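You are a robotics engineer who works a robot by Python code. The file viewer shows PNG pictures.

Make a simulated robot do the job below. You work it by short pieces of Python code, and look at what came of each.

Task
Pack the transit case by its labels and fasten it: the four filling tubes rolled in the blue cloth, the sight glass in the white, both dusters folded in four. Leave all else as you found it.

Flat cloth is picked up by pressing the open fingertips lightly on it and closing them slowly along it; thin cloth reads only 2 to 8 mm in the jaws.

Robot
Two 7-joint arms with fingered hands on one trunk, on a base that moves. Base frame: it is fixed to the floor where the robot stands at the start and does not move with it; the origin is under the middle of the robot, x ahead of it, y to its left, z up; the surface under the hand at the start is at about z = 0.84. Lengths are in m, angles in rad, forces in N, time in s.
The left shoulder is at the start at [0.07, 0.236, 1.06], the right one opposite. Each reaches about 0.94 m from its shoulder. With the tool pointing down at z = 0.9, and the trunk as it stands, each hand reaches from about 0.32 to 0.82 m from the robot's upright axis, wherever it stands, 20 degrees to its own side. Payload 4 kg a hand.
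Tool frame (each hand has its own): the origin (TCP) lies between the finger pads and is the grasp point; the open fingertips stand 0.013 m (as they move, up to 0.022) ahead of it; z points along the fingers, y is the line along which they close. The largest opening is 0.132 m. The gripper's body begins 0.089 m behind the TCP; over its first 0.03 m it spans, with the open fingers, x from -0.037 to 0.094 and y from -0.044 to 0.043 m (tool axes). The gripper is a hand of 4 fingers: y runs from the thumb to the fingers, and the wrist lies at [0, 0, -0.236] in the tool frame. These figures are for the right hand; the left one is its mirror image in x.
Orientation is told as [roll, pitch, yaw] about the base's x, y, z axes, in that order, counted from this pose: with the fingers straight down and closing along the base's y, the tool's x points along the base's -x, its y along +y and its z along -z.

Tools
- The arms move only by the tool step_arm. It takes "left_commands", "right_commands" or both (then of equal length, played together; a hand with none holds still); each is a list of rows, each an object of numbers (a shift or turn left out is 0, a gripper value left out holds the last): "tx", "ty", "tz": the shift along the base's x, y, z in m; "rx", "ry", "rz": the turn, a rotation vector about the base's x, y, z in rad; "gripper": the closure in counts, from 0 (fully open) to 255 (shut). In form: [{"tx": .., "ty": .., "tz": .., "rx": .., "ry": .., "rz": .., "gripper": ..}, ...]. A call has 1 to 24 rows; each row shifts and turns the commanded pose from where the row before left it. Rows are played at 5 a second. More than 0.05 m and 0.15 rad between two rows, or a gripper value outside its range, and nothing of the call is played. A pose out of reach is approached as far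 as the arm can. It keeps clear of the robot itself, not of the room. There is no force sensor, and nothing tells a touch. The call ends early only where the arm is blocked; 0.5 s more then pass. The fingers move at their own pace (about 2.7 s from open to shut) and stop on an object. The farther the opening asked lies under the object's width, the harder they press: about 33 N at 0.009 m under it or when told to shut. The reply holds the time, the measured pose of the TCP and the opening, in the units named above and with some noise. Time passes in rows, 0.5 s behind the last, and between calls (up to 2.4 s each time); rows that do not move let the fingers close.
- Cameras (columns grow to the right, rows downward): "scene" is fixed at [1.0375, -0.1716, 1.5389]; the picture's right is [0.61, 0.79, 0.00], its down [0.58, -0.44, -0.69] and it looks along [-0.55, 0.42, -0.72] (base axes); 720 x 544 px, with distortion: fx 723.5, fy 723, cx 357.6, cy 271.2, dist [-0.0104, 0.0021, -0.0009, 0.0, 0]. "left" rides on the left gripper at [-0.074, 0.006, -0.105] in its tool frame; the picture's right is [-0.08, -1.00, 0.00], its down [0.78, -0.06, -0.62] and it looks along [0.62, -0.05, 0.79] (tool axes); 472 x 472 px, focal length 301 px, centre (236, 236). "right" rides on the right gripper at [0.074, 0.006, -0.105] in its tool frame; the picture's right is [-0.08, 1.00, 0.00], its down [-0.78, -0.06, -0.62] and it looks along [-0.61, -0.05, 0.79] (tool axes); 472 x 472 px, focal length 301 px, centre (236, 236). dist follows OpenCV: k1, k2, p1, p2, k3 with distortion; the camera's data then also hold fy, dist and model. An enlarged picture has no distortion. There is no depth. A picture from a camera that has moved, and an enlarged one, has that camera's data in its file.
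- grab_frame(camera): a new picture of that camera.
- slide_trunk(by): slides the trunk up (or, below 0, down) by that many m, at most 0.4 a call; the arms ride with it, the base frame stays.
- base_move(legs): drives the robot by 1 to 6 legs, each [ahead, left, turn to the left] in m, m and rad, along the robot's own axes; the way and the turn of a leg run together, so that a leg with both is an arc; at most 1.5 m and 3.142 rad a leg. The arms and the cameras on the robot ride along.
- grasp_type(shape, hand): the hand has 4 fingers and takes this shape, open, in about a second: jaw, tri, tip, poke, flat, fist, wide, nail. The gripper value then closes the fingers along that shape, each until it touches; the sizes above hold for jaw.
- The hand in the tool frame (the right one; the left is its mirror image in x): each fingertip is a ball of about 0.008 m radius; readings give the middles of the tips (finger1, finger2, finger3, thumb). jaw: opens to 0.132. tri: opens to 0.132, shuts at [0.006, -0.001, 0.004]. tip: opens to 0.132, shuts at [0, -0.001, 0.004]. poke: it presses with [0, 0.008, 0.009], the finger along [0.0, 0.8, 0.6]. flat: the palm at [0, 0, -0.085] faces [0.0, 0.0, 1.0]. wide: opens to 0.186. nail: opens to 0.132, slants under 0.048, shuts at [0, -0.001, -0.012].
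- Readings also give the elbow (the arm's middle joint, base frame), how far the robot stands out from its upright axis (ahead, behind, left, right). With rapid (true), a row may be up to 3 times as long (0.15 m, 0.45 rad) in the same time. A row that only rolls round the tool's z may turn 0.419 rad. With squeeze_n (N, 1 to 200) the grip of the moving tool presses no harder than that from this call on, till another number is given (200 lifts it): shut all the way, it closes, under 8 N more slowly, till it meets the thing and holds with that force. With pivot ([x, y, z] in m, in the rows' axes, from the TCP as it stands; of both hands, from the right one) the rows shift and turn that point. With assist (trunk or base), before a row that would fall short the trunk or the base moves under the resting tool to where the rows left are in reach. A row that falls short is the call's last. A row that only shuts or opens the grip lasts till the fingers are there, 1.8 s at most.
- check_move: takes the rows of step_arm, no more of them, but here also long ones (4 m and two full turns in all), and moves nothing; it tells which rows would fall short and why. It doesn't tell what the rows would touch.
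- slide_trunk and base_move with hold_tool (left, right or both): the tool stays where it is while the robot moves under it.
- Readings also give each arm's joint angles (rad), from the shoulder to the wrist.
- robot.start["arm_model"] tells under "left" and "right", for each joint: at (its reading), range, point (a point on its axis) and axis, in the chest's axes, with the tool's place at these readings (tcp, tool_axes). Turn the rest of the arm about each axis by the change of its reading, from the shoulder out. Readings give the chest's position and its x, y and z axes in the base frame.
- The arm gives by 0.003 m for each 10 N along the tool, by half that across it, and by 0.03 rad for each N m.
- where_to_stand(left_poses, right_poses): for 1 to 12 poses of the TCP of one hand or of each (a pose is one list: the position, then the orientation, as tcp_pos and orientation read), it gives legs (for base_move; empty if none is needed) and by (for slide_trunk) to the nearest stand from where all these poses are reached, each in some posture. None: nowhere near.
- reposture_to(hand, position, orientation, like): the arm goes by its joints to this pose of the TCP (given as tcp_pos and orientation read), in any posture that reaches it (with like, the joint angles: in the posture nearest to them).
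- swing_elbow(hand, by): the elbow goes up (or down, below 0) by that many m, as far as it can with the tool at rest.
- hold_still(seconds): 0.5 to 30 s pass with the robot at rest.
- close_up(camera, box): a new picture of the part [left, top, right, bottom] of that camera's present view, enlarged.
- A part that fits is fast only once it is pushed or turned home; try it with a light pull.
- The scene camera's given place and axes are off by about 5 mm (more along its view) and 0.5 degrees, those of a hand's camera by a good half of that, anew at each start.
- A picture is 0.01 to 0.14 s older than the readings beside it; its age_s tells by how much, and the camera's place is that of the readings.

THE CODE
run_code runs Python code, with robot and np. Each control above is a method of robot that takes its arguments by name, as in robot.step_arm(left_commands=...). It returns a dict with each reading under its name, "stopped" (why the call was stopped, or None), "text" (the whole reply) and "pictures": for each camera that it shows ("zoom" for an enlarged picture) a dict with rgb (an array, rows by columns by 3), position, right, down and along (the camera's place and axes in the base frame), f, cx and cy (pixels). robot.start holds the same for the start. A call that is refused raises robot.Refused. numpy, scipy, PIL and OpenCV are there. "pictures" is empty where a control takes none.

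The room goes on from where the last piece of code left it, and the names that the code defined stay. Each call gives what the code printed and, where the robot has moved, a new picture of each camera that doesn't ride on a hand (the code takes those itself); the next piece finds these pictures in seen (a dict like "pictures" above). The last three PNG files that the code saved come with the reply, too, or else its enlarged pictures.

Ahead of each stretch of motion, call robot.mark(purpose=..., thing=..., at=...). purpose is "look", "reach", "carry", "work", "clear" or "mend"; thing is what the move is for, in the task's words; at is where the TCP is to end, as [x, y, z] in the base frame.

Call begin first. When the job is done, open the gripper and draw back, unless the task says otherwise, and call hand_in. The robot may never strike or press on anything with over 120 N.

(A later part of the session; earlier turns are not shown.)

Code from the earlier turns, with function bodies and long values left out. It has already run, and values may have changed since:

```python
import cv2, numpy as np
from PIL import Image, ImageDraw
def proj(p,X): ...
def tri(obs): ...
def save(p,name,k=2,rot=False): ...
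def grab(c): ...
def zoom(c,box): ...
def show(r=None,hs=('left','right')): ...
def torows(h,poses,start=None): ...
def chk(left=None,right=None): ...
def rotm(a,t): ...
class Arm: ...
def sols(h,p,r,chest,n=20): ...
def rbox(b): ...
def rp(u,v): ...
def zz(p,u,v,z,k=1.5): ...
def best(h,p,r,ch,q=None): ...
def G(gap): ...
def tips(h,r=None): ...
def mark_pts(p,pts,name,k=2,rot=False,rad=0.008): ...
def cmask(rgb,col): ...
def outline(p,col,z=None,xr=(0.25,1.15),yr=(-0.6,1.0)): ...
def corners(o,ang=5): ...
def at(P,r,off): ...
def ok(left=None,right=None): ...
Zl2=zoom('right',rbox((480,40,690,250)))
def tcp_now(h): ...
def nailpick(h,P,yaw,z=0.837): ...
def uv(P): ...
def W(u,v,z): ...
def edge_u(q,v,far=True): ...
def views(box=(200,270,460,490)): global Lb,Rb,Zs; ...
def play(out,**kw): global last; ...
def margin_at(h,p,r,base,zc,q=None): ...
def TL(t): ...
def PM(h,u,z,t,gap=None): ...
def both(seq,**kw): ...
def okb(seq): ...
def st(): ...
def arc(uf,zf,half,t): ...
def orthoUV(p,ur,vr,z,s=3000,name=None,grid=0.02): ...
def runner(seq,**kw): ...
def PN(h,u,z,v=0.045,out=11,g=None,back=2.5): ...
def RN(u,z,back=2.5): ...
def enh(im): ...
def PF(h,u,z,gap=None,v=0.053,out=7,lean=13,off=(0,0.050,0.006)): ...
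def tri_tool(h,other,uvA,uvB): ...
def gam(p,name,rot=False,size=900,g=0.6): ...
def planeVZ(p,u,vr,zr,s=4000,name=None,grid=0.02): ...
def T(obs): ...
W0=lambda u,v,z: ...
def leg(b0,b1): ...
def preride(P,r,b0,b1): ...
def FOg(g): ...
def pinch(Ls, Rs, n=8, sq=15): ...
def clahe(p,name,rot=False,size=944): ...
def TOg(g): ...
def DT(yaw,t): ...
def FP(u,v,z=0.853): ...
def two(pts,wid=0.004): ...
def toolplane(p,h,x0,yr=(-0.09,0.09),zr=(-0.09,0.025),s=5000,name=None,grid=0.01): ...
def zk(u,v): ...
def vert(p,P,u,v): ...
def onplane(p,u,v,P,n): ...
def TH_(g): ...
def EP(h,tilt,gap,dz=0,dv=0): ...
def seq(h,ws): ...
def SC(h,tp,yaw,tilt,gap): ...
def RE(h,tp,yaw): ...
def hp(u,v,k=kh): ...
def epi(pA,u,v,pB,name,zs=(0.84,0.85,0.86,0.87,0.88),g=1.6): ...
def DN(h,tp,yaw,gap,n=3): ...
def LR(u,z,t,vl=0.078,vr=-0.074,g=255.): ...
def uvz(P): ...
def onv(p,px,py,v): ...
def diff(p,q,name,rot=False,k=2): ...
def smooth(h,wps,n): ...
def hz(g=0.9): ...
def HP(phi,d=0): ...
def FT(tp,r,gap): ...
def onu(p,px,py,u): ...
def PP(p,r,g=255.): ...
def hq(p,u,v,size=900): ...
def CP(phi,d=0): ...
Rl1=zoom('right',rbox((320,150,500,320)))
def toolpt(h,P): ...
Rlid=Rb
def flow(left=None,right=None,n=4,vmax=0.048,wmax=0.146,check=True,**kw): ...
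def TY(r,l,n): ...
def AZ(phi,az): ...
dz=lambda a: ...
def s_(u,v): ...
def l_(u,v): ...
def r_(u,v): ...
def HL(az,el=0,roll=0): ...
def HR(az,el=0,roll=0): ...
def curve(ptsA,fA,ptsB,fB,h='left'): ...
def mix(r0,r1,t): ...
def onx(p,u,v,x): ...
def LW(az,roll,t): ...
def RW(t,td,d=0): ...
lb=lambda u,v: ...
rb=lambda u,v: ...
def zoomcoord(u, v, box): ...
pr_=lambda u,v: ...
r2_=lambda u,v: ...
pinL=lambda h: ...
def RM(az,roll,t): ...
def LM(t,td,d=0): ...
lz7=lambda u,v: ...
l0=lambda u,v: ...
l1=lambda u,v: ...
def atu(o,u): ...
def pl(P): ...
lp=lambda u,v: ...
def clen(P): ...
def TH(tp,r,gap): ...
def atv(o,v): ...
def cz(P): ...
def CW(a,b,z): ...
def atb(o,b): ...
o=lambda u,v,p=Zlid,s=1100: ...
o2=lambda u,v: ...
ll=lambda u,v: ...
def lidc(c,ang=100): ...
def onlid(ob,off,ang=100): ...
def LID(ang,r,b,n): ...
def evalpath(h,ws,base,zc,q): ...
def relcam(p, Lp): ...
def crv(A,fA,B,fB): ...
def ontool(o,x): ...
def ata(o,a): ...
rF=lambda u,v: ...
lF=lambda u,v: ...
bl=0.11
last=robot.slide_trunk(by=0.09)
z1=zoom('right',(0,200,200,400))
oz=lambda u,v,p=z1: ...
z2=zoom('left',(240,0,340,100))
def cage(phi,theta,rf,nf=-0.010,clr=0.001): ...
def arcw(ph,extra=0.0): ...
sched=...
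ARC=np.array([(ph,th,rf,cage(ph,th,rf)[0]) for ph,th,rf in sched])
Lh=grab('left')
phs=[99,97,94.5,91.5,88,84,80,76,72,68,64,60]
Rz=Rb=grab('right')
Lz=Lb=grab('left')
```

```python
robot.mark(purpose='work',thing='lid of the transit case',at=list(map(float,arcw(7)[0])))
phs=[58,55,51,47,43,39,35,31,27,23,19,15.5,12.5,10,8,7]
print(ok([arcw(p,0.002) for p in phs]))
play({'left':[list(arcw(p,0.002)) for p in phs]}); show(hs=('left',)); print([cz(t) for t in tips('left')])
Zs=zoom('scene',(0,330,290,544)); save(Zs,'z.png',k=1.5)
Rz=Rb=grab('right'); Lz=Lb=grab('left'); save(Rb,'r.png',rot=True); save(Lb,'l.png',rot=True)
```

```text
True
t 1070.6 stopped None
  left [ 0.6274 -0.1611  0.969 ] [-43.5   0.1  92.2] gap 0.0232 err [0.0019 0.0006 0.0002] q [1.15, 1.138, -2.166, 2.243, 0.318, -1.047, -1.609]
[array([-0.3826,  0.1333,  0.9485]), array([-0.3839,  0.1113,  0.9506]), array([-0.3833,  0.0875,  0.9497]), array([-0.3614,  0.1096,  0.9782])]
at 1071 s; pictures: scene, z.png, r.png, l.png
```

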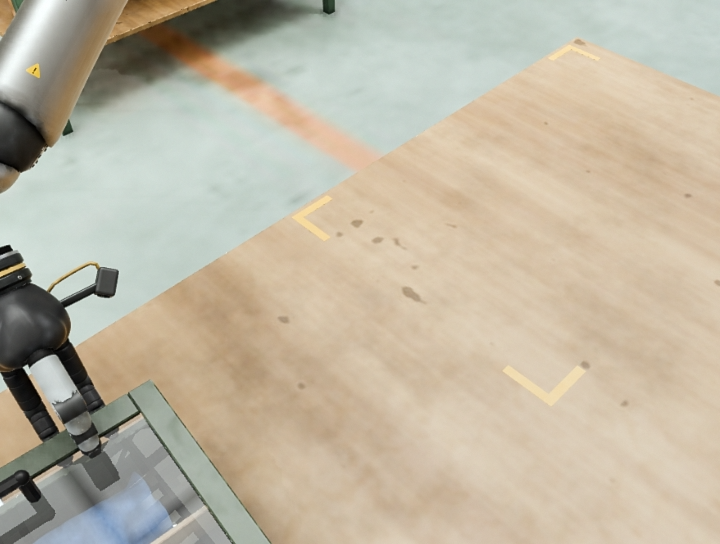

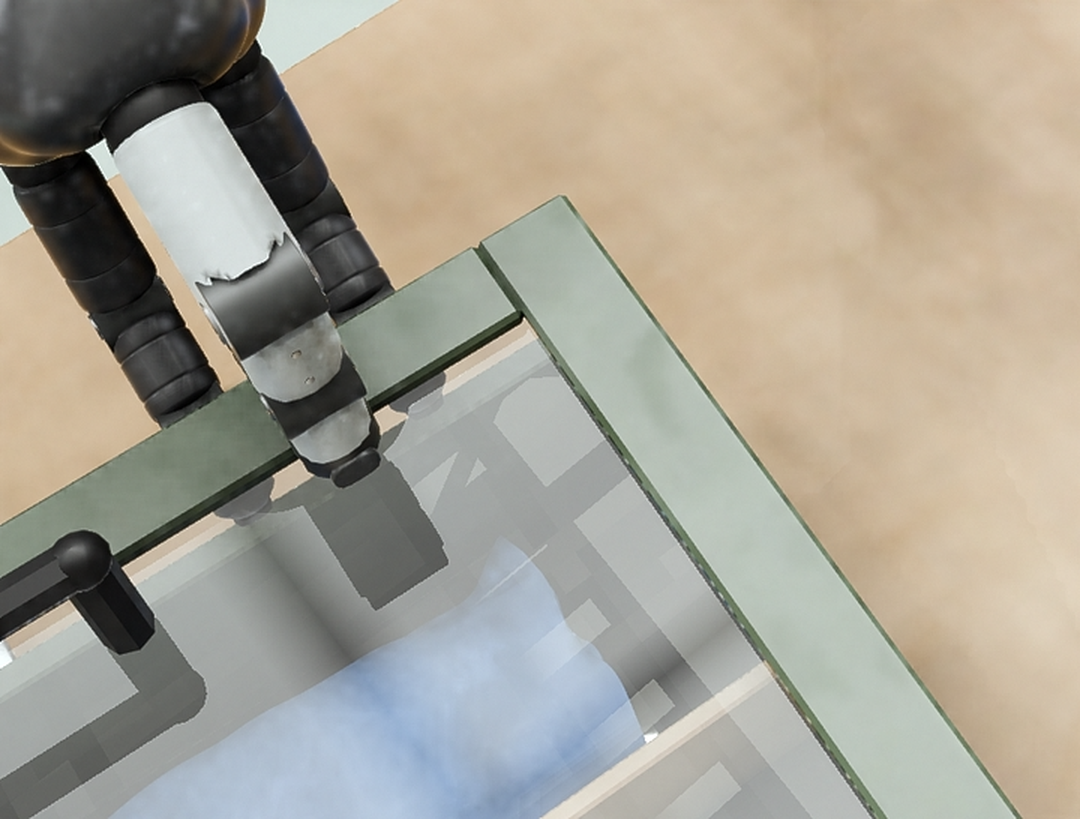

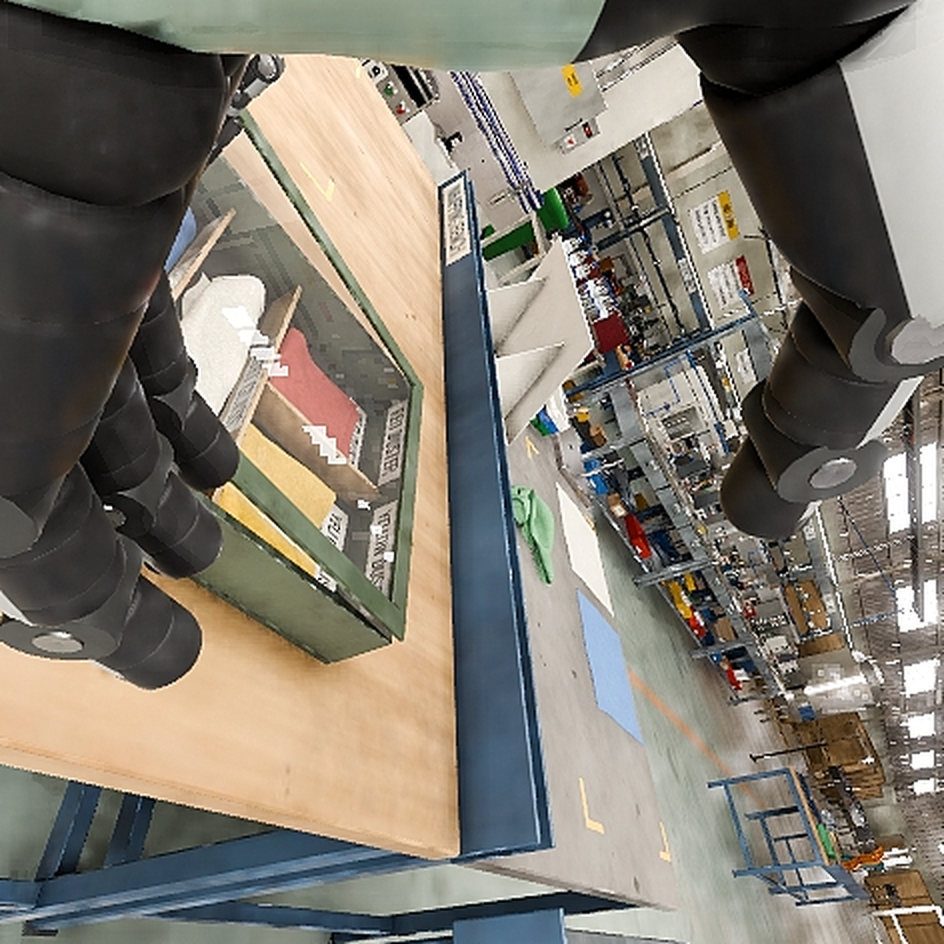

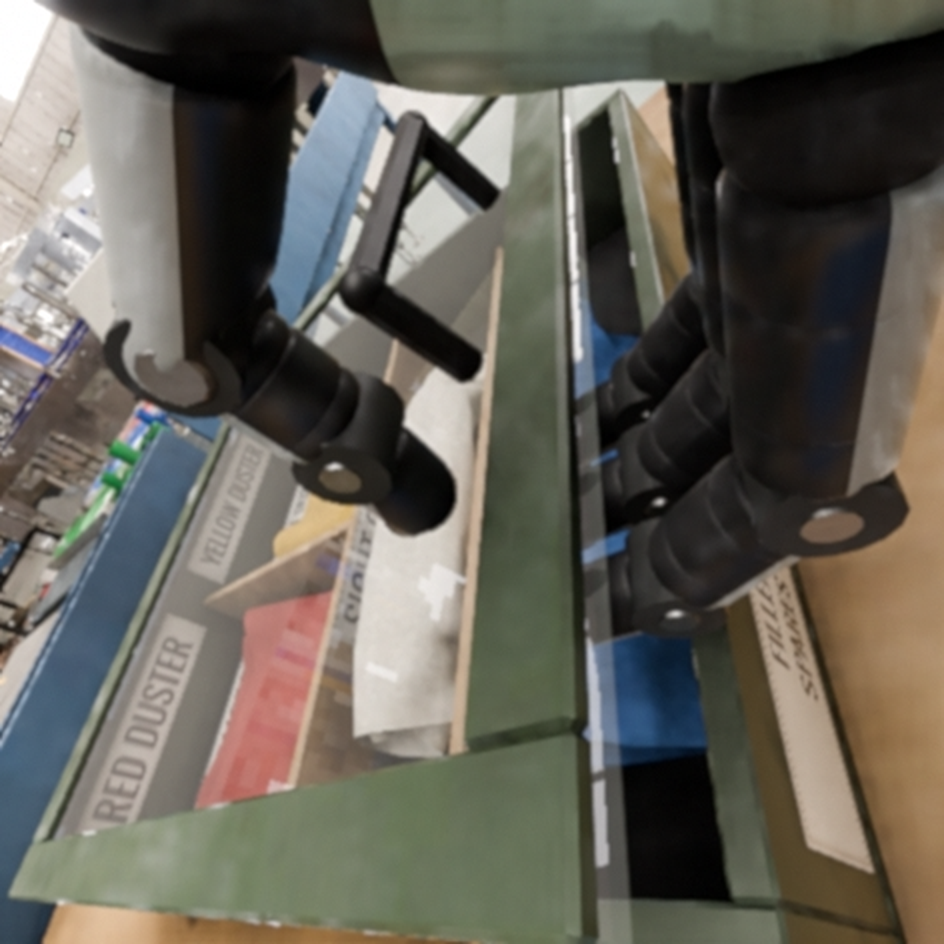

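```python
rq=CP(44)
pts=[(-0.387,0.941,0.025),(-0.389,0.932,0.026),(-0.391,0.9255,0.027),(-0.395,0.9235,0.028),(-0.399,0.923,0.03),(-0.403,0.922,0.032),(-0.407,0.919,0.034),(-0.411,0.915,0.036),(-0.417,0.913,0.038),(-0.428,0.915,0.04),(-0.445,0.925,0.042)]
ws=[FT(CW(a,bl,z),rq,gq) for a,z,gq in pts]
print(ok(ws))
robot.mark(purpose='work',thing='lid of the transit case',at=list(map(float,ws[-1][0])))
play({'left':[list(w) for w in ws]}); show(hs=('left',)); print([cz(t) for t in tips('left')])
Zs=zoom('scene',(0,330,290,544)); save(Zs,'z.png',k=1.5)
Rz=Rb=grab('right'); Lz=Lb=grab('left'); save(Rb,'r.png',rot=True); save(Lb,'l.png',rot=True)
```

```text
True
t 1073.4 stopped None
  left [ 0.5716 -0.1644  0.9499] [-43.9   0.2  92.2] gap 0.042 err [ 0.0004 -0.0004  0.0012] q [0.817, 1.117, -2.117, 2.265, 0.913, -1.0, -2.147]
[array([-0.4441,  0.1321,  0.9258]), array([-0.4447,  0.1098,  0.9267]), array([-0.4448,  0.0861,  0.9261]), array([-0.4029,  0.1093,  0.9675])]
at 1073 s; pictures: scene, z.png, r.png, l.png
```

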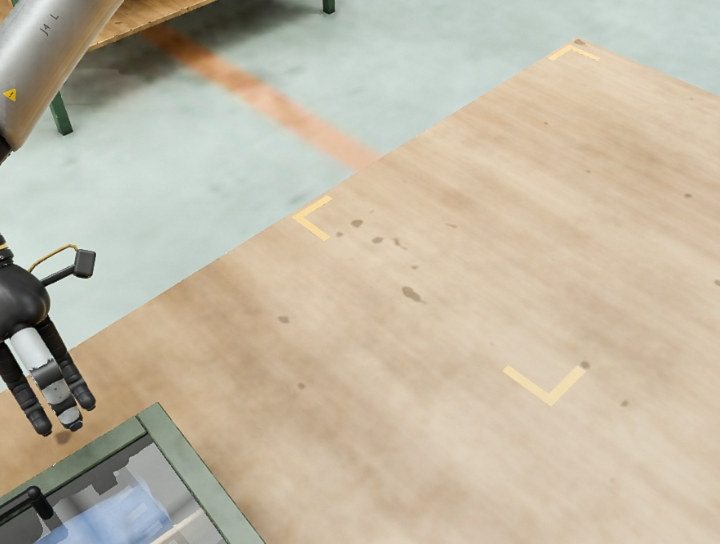

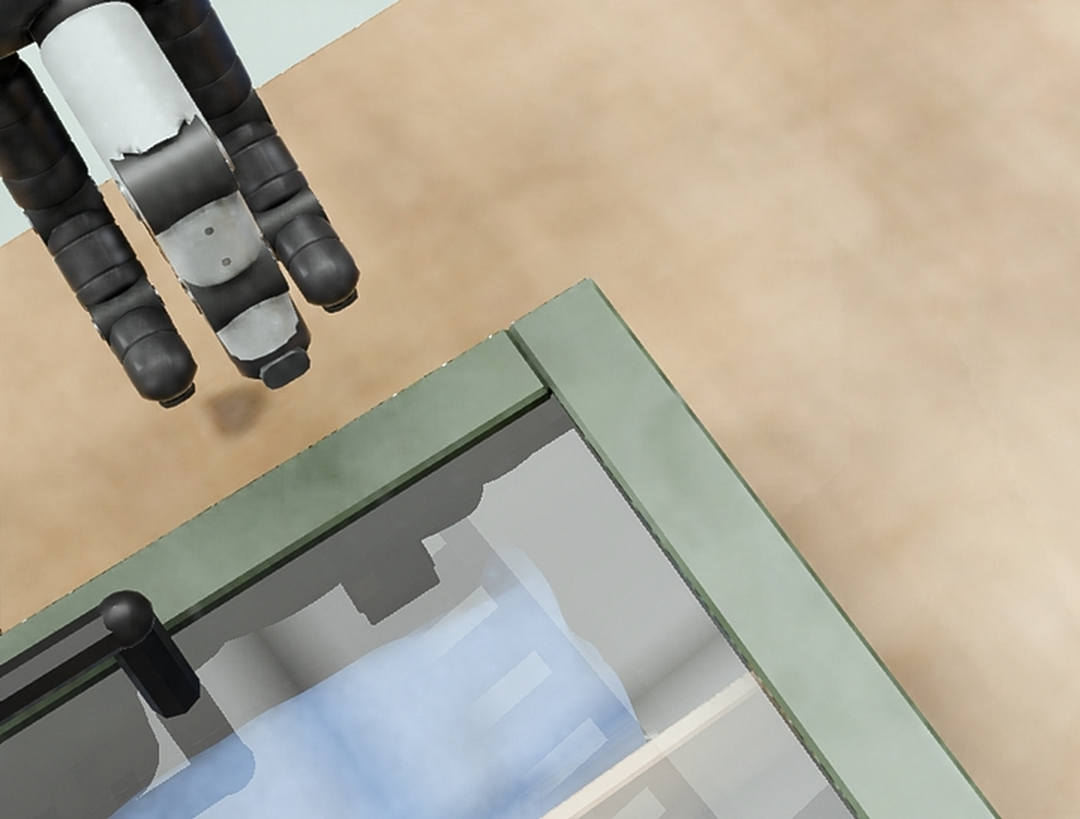

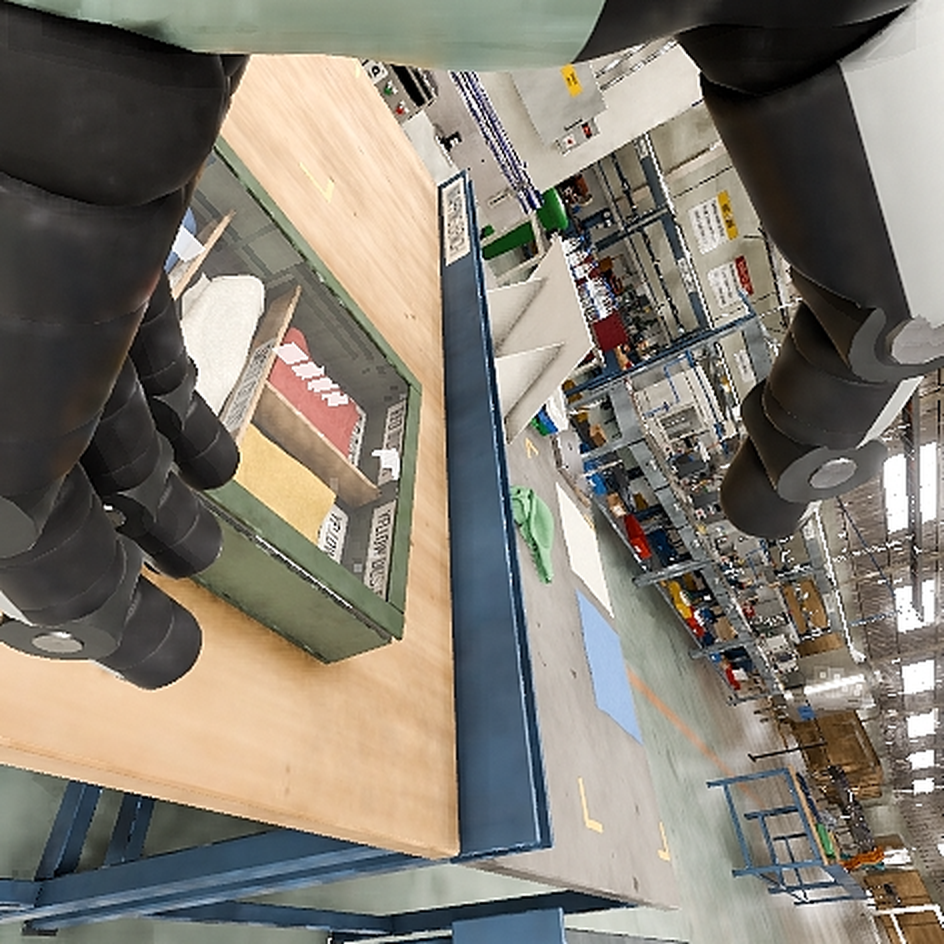

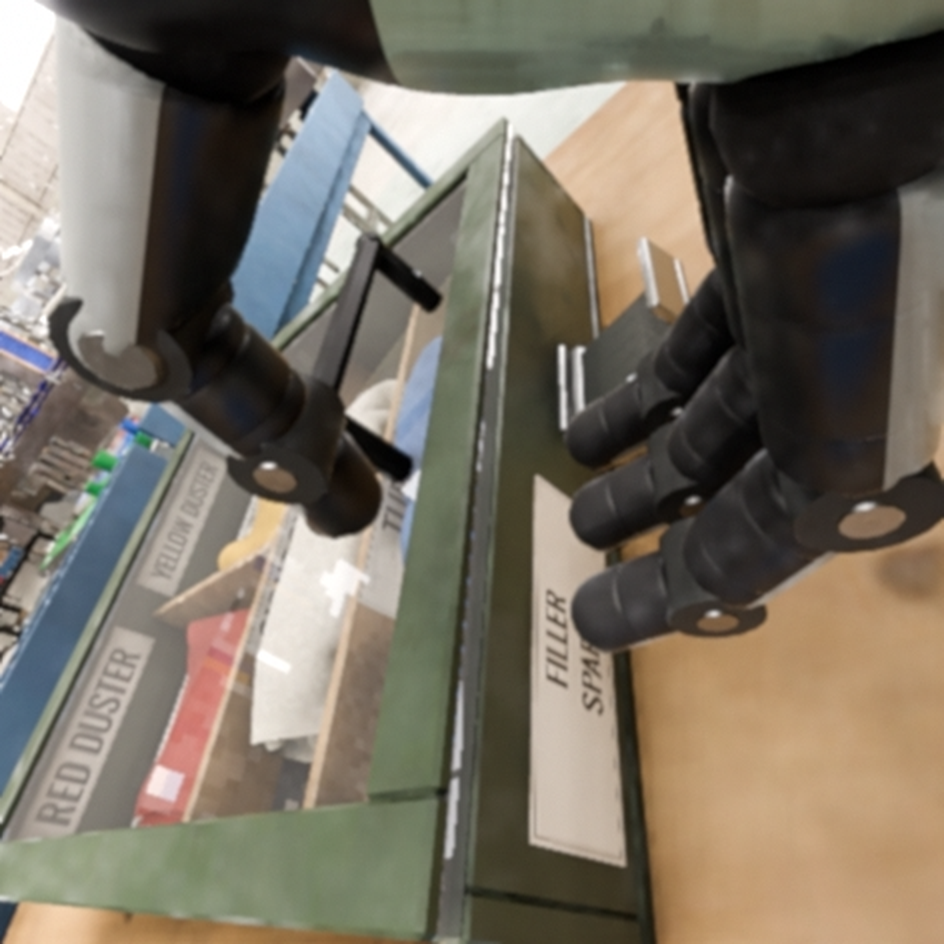

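```python
Lshut=Lb
z1=zoom('left',(110,240,230,360)); gam(z1,'z1.png',rot=True,size=960,g=0.7)
def crop(p,P,half=45,k=10,g=0.75):
    q=proj(p,P); x0,y0=int(q[0]-half),int(q[1]-half); im=Image.fromarray(np.clip((p['rgb']/255.)**g*255,0,255).astype(np.uint8)).crop((x0,y0,x0+2*half,y0+2*half)).resize((2*half*k,2*half*k),Image.BICUBIC); return im,(x0,y0,k)
Pl=CW(-0.43,0,0.885)
pics={k:v for k,v in list(globals().items()) if isinstance(v,dict) and 'rgb' in v and 'along' in v}
for k,p in pics.items():
    q=proj(p,Pl); H_,W_=p['rgb'].shape[:2]
    if 0<q[0]<W_ and 0<q[1]<H_: print(k,q.round(0),cz(p['position']),round(p['f']))
im,cr=crop(Rlid,Pl,48,10); im.save('a.png'); print(cr)
```

```text
R1 [107. 178.] [-0.656   0.2666  1.3863] 301
Rb [469. 405.] [-0.3791 -0.4565  1.2185] 301
Zl2 [248. 306.] [-0.5143 -0.288   0.998 ] 1353
Lb [164. 302.] [-0.5047  0.1859  1.0208] 301
Rz [469. 405.] [-0.3791 -0.4565  1.2185] 301
Rl1 [256. 231.] [-0.43   -0.3423  1.0852] 1578
Rlid [418. 128.] [-0.403  -0.2456  1.0744] 301
Lz [164. 302.] [-0.5047  0.1859  1.0208] 301
z1 [214. 242.] [-0.5047  0.1859  1.0208] 1184
Rfar [366. 377.] [-0.4762 -0.4592  1.1269] 301
Lshut [164. 302.] [-0.5047  0.1859  1.0208] 301
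(369, 80, 10)
at 1073 s; pictures: z1.png, a.png
```

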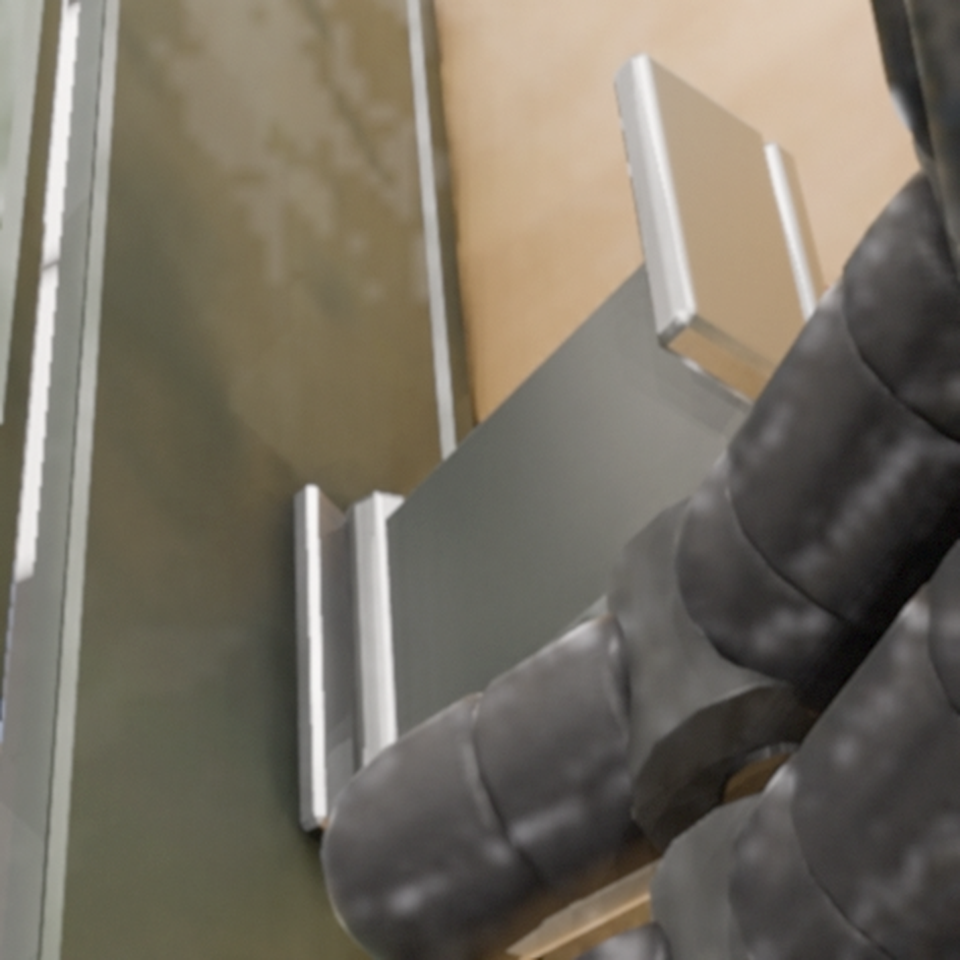

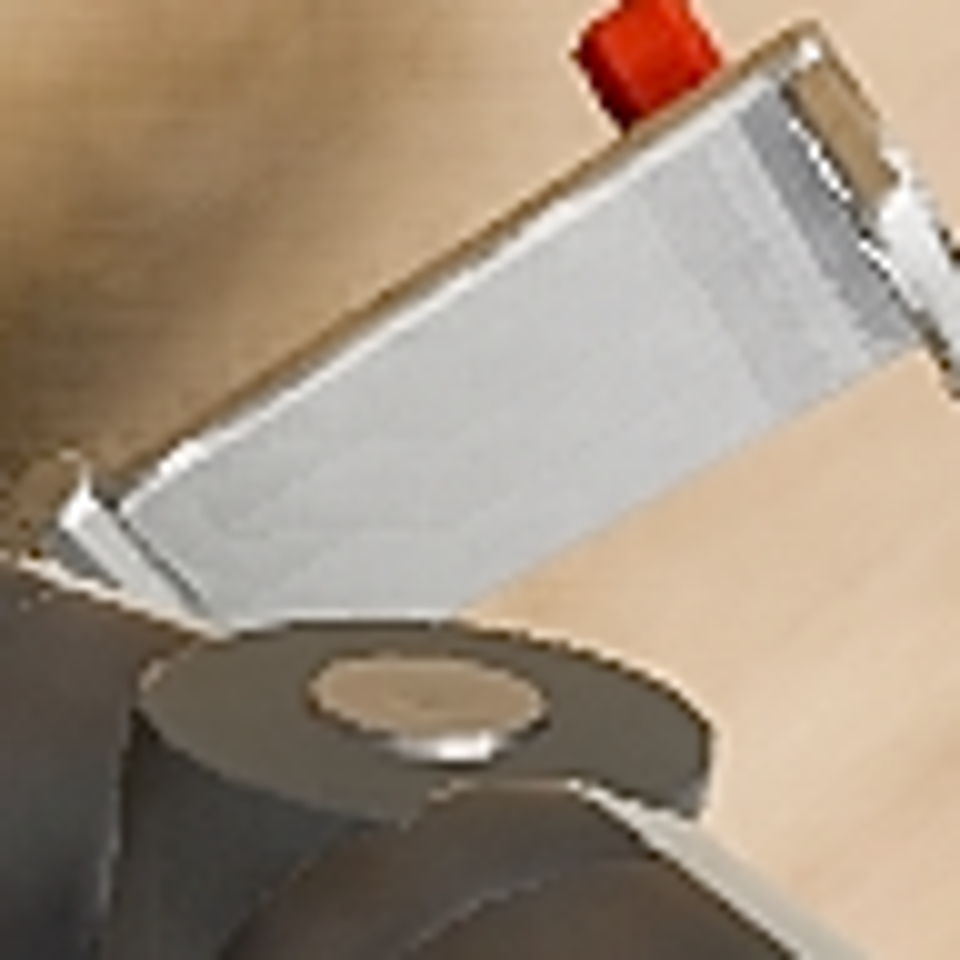

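```python
Zla=z1
gam(Zl2,'a.png',rot=False,size=944,g=0.8); gam(Rl1,'b.png',rot=False,size=944,g=0.8)
print(Zl2['rgb'].shape,Rl1['rgb'].shape,Zla['rgb'].shape)
```

```text
(472, 472, 3) (472, 472, 3) (472, 472, 3)
at 1073 s; pictures: a.png, b.png
```

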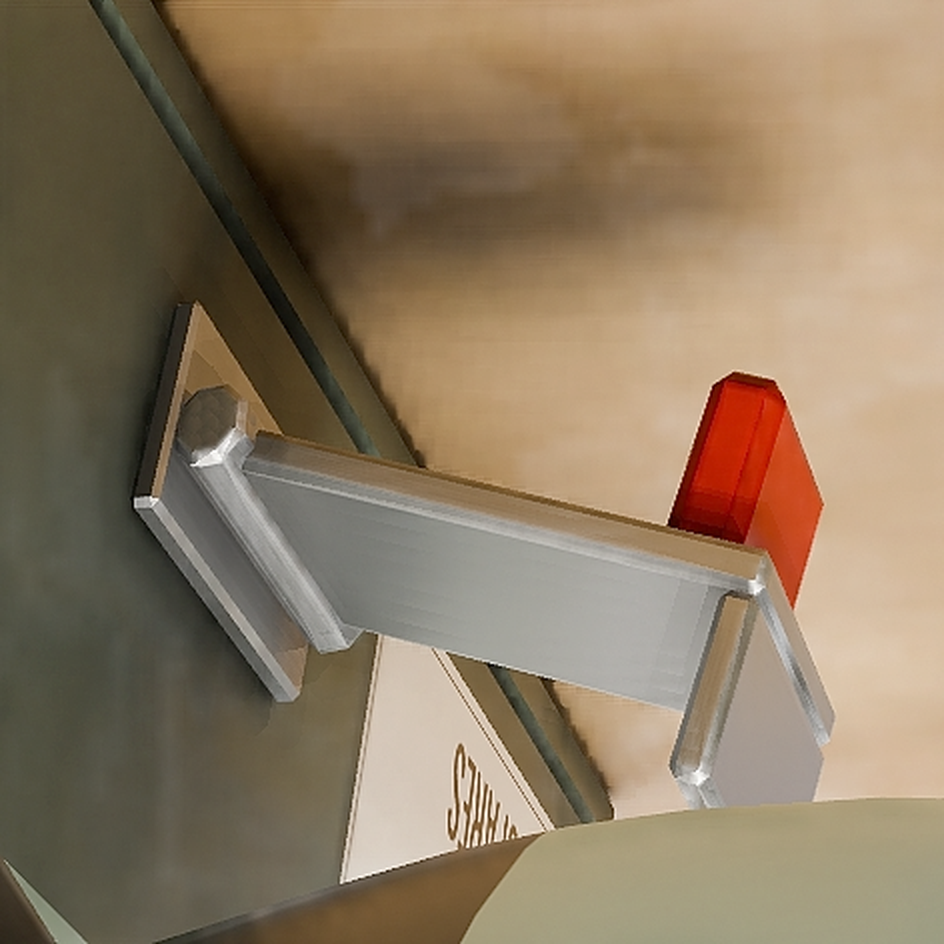

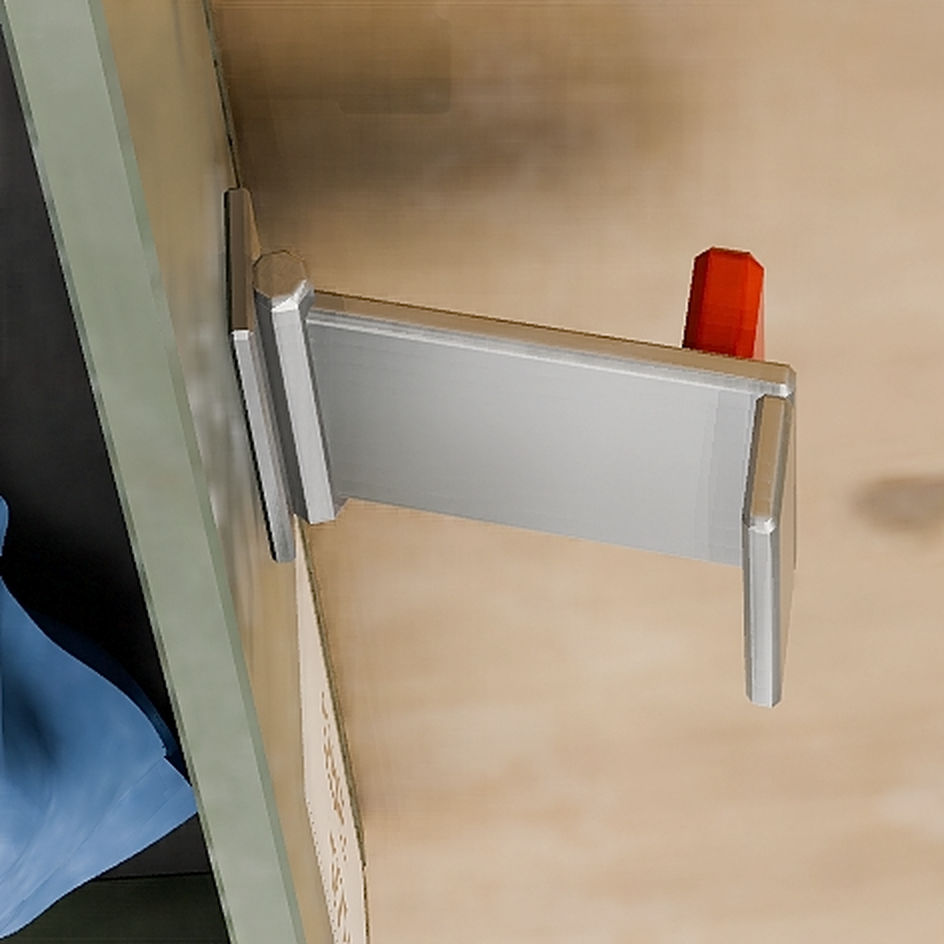

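```python
A_=lambda u,v:(Zl2,u/2,v/2); B_=lambda u,v:(Rl1,u/2,v/2); C_=lambda u,v:(Zla,)+hq(Zla,u,v,960)
def TC(nm,obs):
    X,e=tri(obs); print(nm,cz(X),np.round(e,4)); return cz(X)
TC('base plate top R',[A_(146,502),B_(241,335),C_(308,487)])
TC('base plate top L',[A_(286,700),B_(283,561),C_(312,827)])
TC('hook tip R',[A_(690,777),B_(762,523),C_(636,62)])
TC('hook tip L',[B_(764,703),C_(676,328)])
TC('plate end R top',[A_(760,588),B_(790,392),C_(772,148)])
for b in (-0.019,-0.015):
  print(b)
  for nm,pa,pb in [('pin',(212,421),(281,274)),('plate root top',(247,470),(305,322)),('plate end top',(760,588),(790,392)),('plate end bottom',(765,550),(793,367)),('hook tip',(690,777),(762,523)),('tab tip',(745,378),(727,252)),('tab root',(712,530),(722,352))]:
    print('  ',nm,atb(A_(*pa),b),atb(B_(*pb),b))
Lz=Lb
print('lid top edge',[ata(l_(*p),-0.397) for p in [(447,790),(478,470),(503,150)]],'rim',[ata(l_(*p),-0.399) for p in [(470,790),(492,470),(514,150)]])
```

```text
base plate top R [-0.401  -0.0232  0.8815] [0.0012 0.0005 0.0008]
base plate top L [-0.4006  0.0266  0.8813] [0.0012 0.0006 0.0006]
hook tip R [-0.4557 -0.0172  0.9051] [0.0015 0.0009 0.0007]
hook tip L [-0.4557  0.0213  0.9046] [0.0003 0.0003]
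plate end R top [-0.4608 -0.0168  0.8897] [0.0012 0.001  0.0004]
-0.019
   pin [-0.4036 -0.019   0.8733] [-0.4054 -0.019   0.8706]
   plate root top [-0.4083 -0.019   0.8783] [-0.408  -0.019   0.8771]
   plate end top [-0.4606 -0.019   0.8916] [-0.4613 -0.019   0.8902]
   plate end bottom [-0.4609 -0.019   0.8883] [-0.4621 -0.019   0.8872]
   hook tip [-0.4553 -0.019   0.907 ] [-0.4559 -0.019   0.9052]
   tab tip [-0.4579 -0.019   0.8722] [-0.457  -0.019   0.8721]
   tab root [-0.4556 -0.019   0.8863] [-0.4546 -0.019   0.8847]
-0.015
   pin [-0.402  -0.015   0.8714] [-0.4051 -0.015   0.868 ]
   plate root top [-0.4068 -0.015   0.8765] [-0.4077 -0.015   0.8746]
   plate end top [-0.4598 -0.015   0.89  ] [-0.4617 -0.015   0.8878]
   plate end bottom [-0.4601 -0.015   0.8867] [-0.4625 -0.015   0.8847]
   hook tip [-0.4544 -0.015   0.9056] [-0.4562 -0.015   0.903 ]
   tab tip [-0.457  -0.015   0.8703] [-0.4573 -0.015   0.8694]
   tab root [-0.4548 -0.015   0.8846] [-0.4549 -0.015   0.8822]
lid top edge [array([-0.397 ,  0.1591,  0.9202]), array([-0.397 ,  0.0685,  0.9196]), array([-0.397 , -0.1491,  0.9224])] rim [array([-0.399 ,  0.1583,  0.9151]), array([-0.399 ,  0.0669,  0.9154]), array([-0.399 , -0.1567,  0.9161])]
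at 1073 s; pictures: none, as the robot has not moved
```

```python
LH=np.array([-0.4045,0.873]); bL=0.002
def lat(psi,s,t): p=np.radians(psi); return LH+s*np.array([-np.cos(p),np.sin(p)])+t*np.array([-np.sin(p),-np.cos(p)])
def thumbclr(F,theta,gq,psi):
    th=np.radians(theta); z=np.array([np.sin(th),-np.cos(th)]); y=np.array([-np.cos(th),-np.sin(th)])
    al=np.radians(np.interp(gq,[0,0.043,0.09,0.13],[40,20,10,0])); Tt=F-(gq+0.0175)*y; Td=Tt-0.021*(np.sin(al)*y+np.cos(al)*z); Tp=Td-0.034*(np.sin(al+0.08)*y+np.cos(al+0.08)*z)
    P=np.vstack([np.linspace(Tt,Td,8),np.linspace(Td,Tp,8)])
    bar=np.linalg.norm(P-[-0.362,0.962],axis=1).min()-0.006
    box=np.linalg.norm(np.maximum(np.stack([-0.399-P[:,0],P[:,1]-0.925],1),0),axis=1).min()
    Q=np.vstack([np.linspace(lat(psi,0,0),lat(psi,0.058,0),12),np.linspace(lat(psi,0.056,0),lat(psi,0.056,-0.02),6)])
    hk=np.linalg.norm(P[:,None]-Q[None],axis=2).min()-0.002
    return np.round(np.array([bar,box,hk])-0.0095,4)
for theta in (44,50):
  for psi in (8,15,30,45,60,75,90):
    F=lat(psi,np.interp(psi,[15,90],[0.046,0.050]),0.0236)
    print(theta,psi,F.round(4),[(gq,float(thumbclr(F,theta,gq,max(psi,15)).min())) for gq in (0.045,0.055,0.065,0.075,0.085,0.10)])
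for theta in (44,50):
    ws=[FT(CW(a,b,z),CP(theta),0.07) for a,b,z in [(-0.48,0.07,0.895),(-0.487,0.01,0.862),(-0.453,0.002,0.857),(-0.457,0.002,0.89),(-0.427,0.002,0.923)]]
    print(theta,ok(ws))
```

```text
44 8 [-0.4533  0.856 ] [(0.045, -0.0001), (0.055, -0.0073), (0.065, -0.0095), (0.075, -0.0095), (0.085, -0.0073), (0.1, 0.0032)]
44 15 [-0.455   0.8621] [(0.045, 0.0016), (0.055, -0.0056), (0.065, -0.0095), (0.075, -0.0081), (0.085, -0.0012), (0.1, 0.0022)]
44 30 [-0.4568  0.876 ] [(0.045, 0.0034), (0.055, -0.0037), (0.065, -0.0012), (0.075, 0.0057), (0.085, 0.0103), (0.1, -0.0043)]
44 45 [-0.4548  0.89  ] [(0.045, 0.0042), (0.055, 0.0063), (0.065, 0.0128), (0.075, 0.0119), (0.085, 0.0036), (0.1, -0.0028)]
44 60 [-0.4491  0.9031] [(0.045, 0.0071), (0.055, 0.017), (0.065, 0.0123), (0.075, 0.0058), (0.085, 0.0027), (0.1, 0.0074)]
44 75 [-0.44    0.9144] [(0.045, 0.0145), (0.055, 0.0105), (0.065, 0.0056), (0.075, 0.0047), (0.085, 0.0085), (0.1, 0.0192)]
44 90 [-0.4281  0.923 ] [(0.045, 0.0061), (0.055, 0.0025), (0.065, 0.004), (0.075, 0.0098), (0.085, 0.0176), (0.1, 0.0309)]
50 8 [-0.4533  0.856 ] [(0.045, 0.0047), (0.055, -0.0018), (0.065, -0.0082), (0.075, -0.0076), (0.085, 0.0001), (0.1, 0.007)]
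50 15 [-0.455   0.8621] [(0.045, 0.0064), (0.055, -0.0001), (0.065, -0.0065), (0.075, -0.0015), (0.085, 0.0061), (0.1, 0.0046)]
50 30 [-0.4568  0.876 ] [(0.045, 0.0082), (0.055, 0.0035), (0.065, 0.0055), (0.075, 0.0123), (0.085, 0.0144), (0.1, 0.0042)]
50 45 [-0.4548  0.89  ] [(0.045, 0.0074), (0.055, 0.013), (0.065, 0.0188), (0.075, 0.0179), (0.085, 0.0122), (0.1, 0.0095)]
50 60 [-0.4491  0.9031] [(0.045, 0.009), (0.055, 0.0185), (0.065, 0.0189), (0.075, 0.0147), (0.085, 0.0134), (0.1, 0.0177)]
50 75 [-0.44    0.9144] [(0.045, 0.0185), (0.055, 0.0169), (0.065, 0.014), (0.075, 0.0143), (0.085, 0.0177), (0.1, 0.027)]
50 90 [-0.4281  0.923 ] [(0.045, 0.0119), (0.055, 0.0101), (0.065, 0.012), (0.075, 0.017), (0.085, 0.024), (0.1, 0.0364)]
44 True
50 True
at 1073 s; pictures: scene
```

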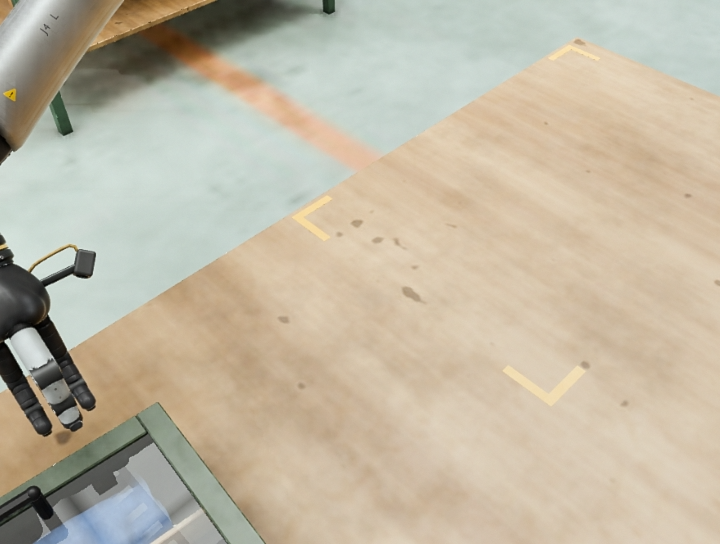

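```python
r5=CP(50); gl=0.092
def LP(psi,ds=0.0,dt=0.0,gq=gl): a,z=lat(psi,np.interp(psi,[15,90],[0.046,0.050])+ds,0.0236+dt); return FT(CW(a,bL,z),r5,gq)
way=[FT(CW(-0.475,0.075,0.90),CP(46),0.062),FT(CW(-0.492,0.03,0.872),CP(49),0.083),FT(CW(-0.483,bL+0.002,0.858),r5,gl),LP(8.5)]
print(ok(way+[LP(p) for p in (20,40,60,75,90,95)]))
robot.mark(purpose='reach',thing='latch of the transit case',at=list(map(float,way[-1][0])))
flow(way,None,n=3); show(hs=('left',)); print([cz(t) for t in tips('left')])
Zs=zoom('scene',(0,330,290,544)); save(Zs,'z.png',k=1.5)
Lz=Lb=grab('left'); save(Lb,'l.png',rot=True)
```

```text
True
t 1075.2 stopped None
  left [ 0.58   -0.2721  0.9027] [-50.1  -0.1  92.3] gap 0.0889 err [-0.0007 -0.0005  0.0017] q [0.236, 0.686, -1.597, 2.009, 1.278, -0.88, -2.745]
[array([-0.4548,  0.025 ,  0.8581]), array([-0.4572,  0.0019,  0.8548]), array([-0.4529, -0.0213,  0.8593]), array([-0.385 ,  0.0016,  0.9427])]
at 1075 s; pictures: scene, z.png, l.png
```

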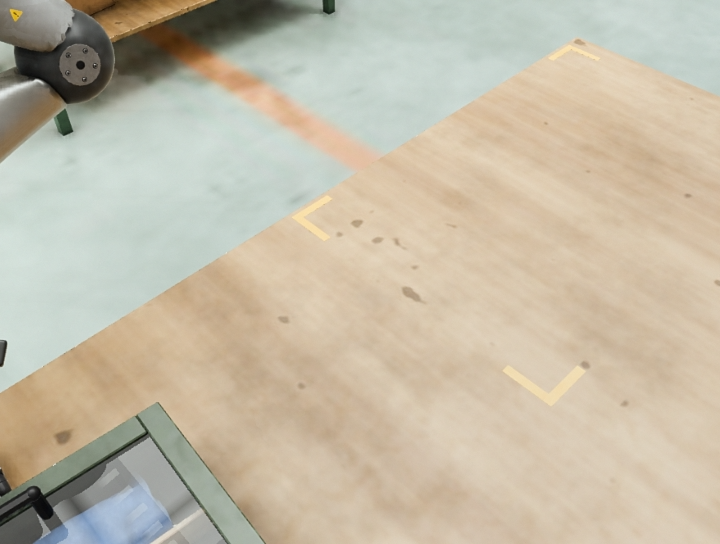

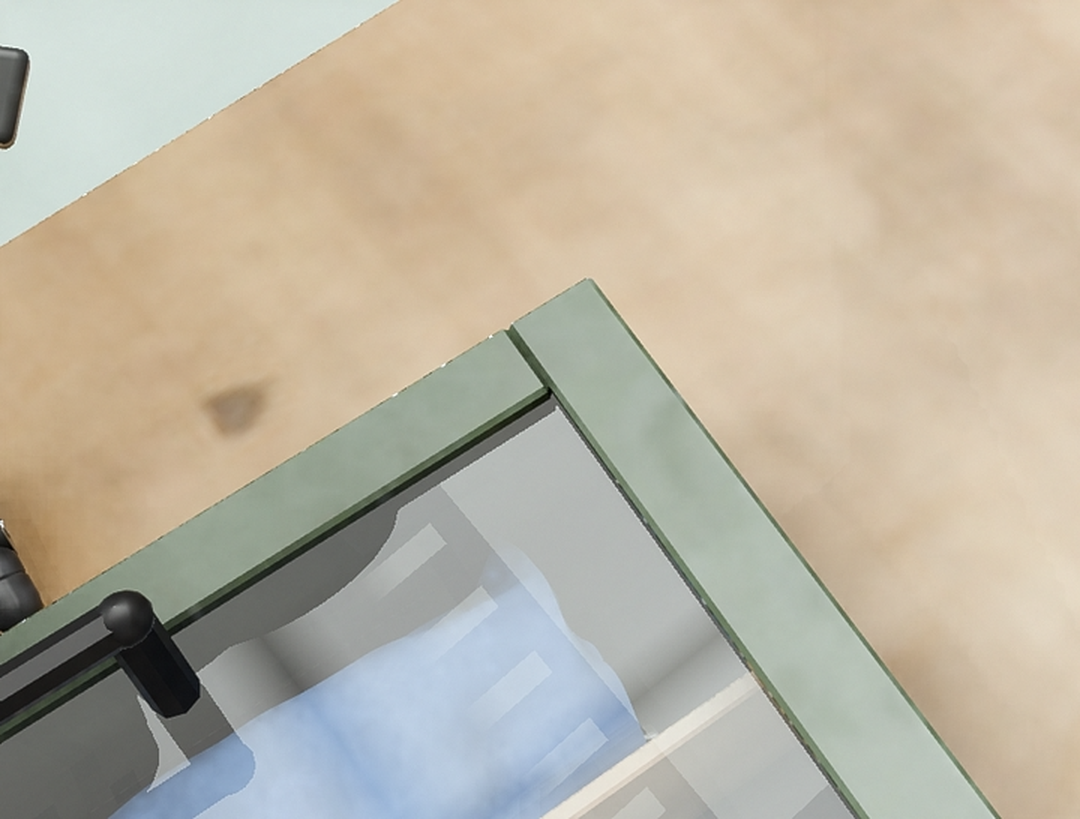

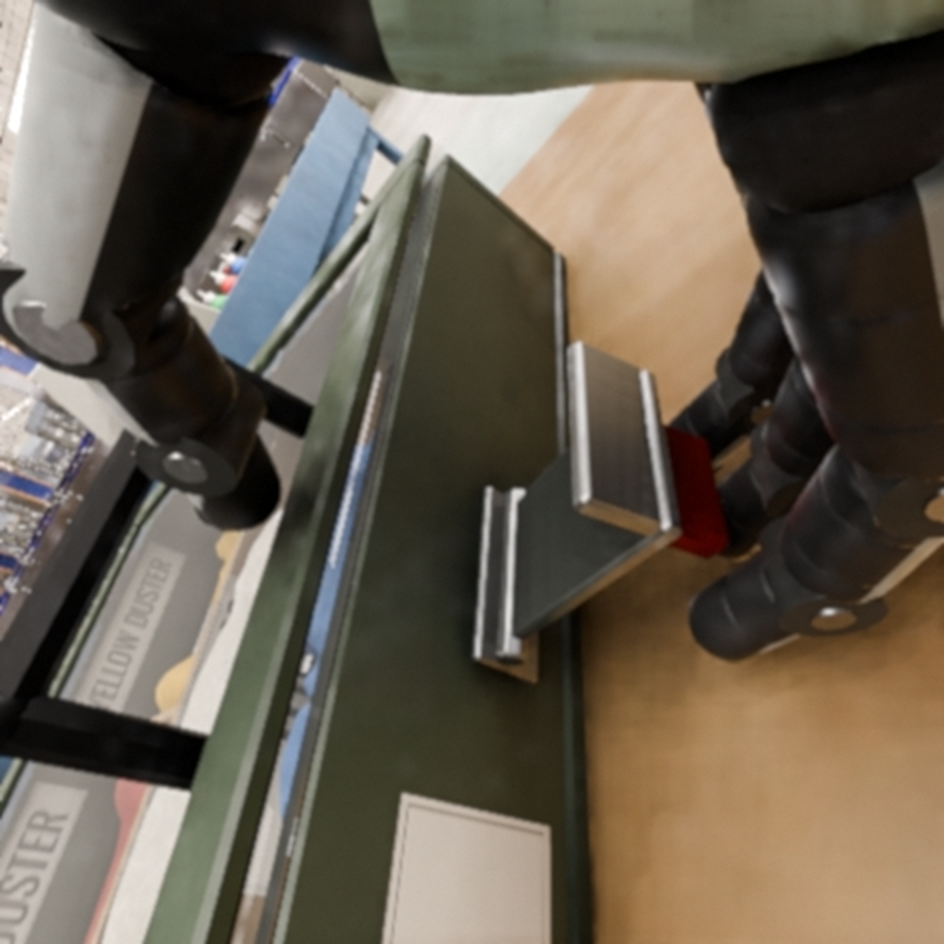

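```python
def latc(c,psi):
    p=np.radians(psi); d=np.array([c[0],c[2]])-LH; return np.array([d@[-np.cos(p),np.sin(p)],d@[-np.sin(p),-np.cos(p)]]).round(4)
for nm,px,b in [('pin',(508,660),0.024),('plate end top',(668,528),0.0205),('plate end bot',(680,535),0.0205),('hook tip',(582,505),0.0205),('hook tip R',(577,345),-0.017),('tab tip',(716,553),0.014),('tab tip',(716,553),0.017),('tab root',(680,540),0.014)]:
    c=atb(l_(*px),b); print(nm,c,latc(c,15))
z1=zoom('left',(80,170,220,310)); gam(z1,'z1.png',rot=True,size=900,g=0.6)
print(last['left_fingertips'])
```

```text
pin [-0.4042  0.024   0.8704] [-0.001   0.0024]
plate end top [-0.462   0.0205  0.8874] [0.0593 0.001 ]
plate end bot [-0.4621  0.0205  0.8842] [0.0585 0.0041]
hook tip [-0.4562  0.0205  0.9022] [ 0.0575 -0.0148]
hook tip R [-0.4577 -0.017   0.9032] [ 0.0592 -0.0154]
tab tip [-0.458  0.014  0.865] [0.0496 0.0216]
tab tip [-0.4604  0.017   0.8697] [0.0531 0.0177]
tab root [-0.4558  0.014   0.8737] [0.0497 0.0126]
[[-0.0232, 0.0545, 0.0045], [-0.0001, 0.0585, 0.0047], [0.0231, 0.0522, 0.0051], [-0.0001, -0.0553, 0.0037]]
at 1075 s; pictures: z1.png
```

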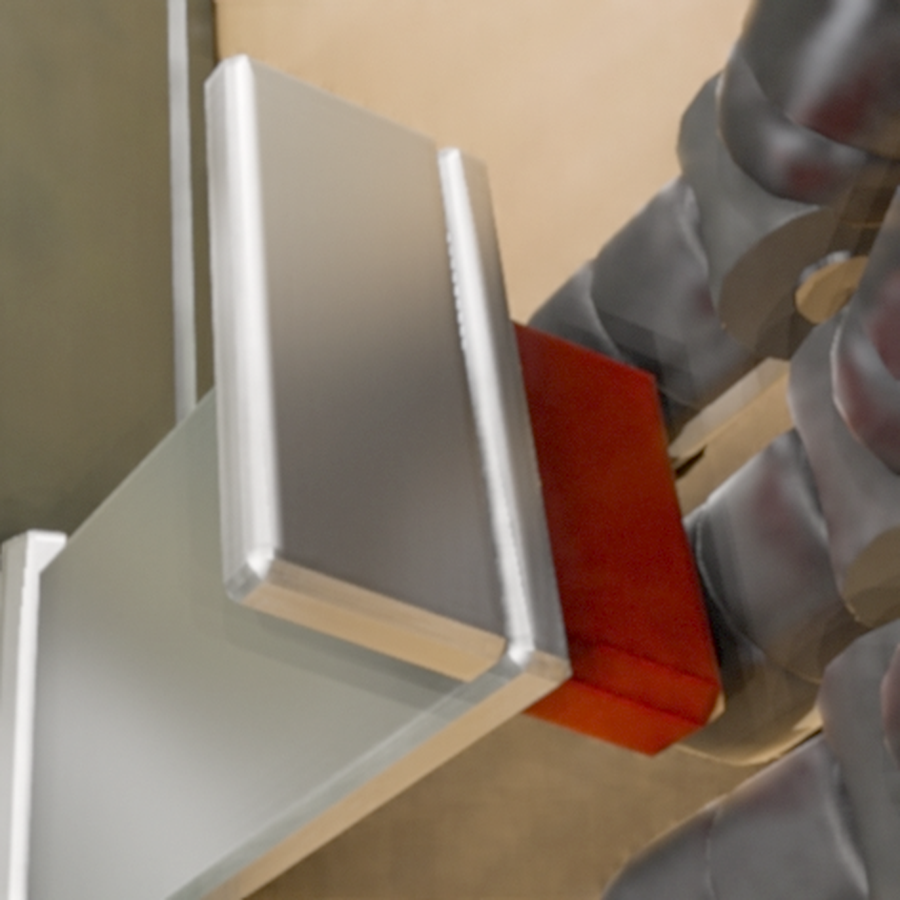

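```python
LH=np.array([-0.4045,0.8715])
robot.mark(purpose='work',thing='latch of the transit case',at=list(map(float,LP(50)[0])))
rows=[list(LP(p,-0.003,0.002)) for p in (14,19,25,31,37,43,49)]
play({'left':rows}); show(hs=('left',)); print([cz(t) for t in tips('left')],last['left_fingertips'])
Zs=zoom('scene',(0,330,290,544))
Lz=Lb=grab('left'); save(Lb,'l.png',rot=True)
```

```text
t 1077.8 stopped None
  left [ 0.5801 -0.2732  0.934 ] [-50.1   0.1  92.2] gap 0.0912 err [-0.0008 -0.0016  0.0009] q [0.155, 0.681, -1.477, 2.107, 1.311, -0.883, -2.908]
[array([-0.4547,  0.0238,  0.8893]), array([-0.4534,  0.0011,  0.8886]), array([-0.4543, -0.0229,  0.8899]), array([-0.384 ,  0.0003,  0.9743])] [[-0.0232, 0.0545, 0.0045], [-0.0005, 0.0542, 0.006], [0.0235, 0.0537, 0.0045], [0.0002, -0.0561, 0.0043]]
at 1078 s; pictures: scene, l.png
```

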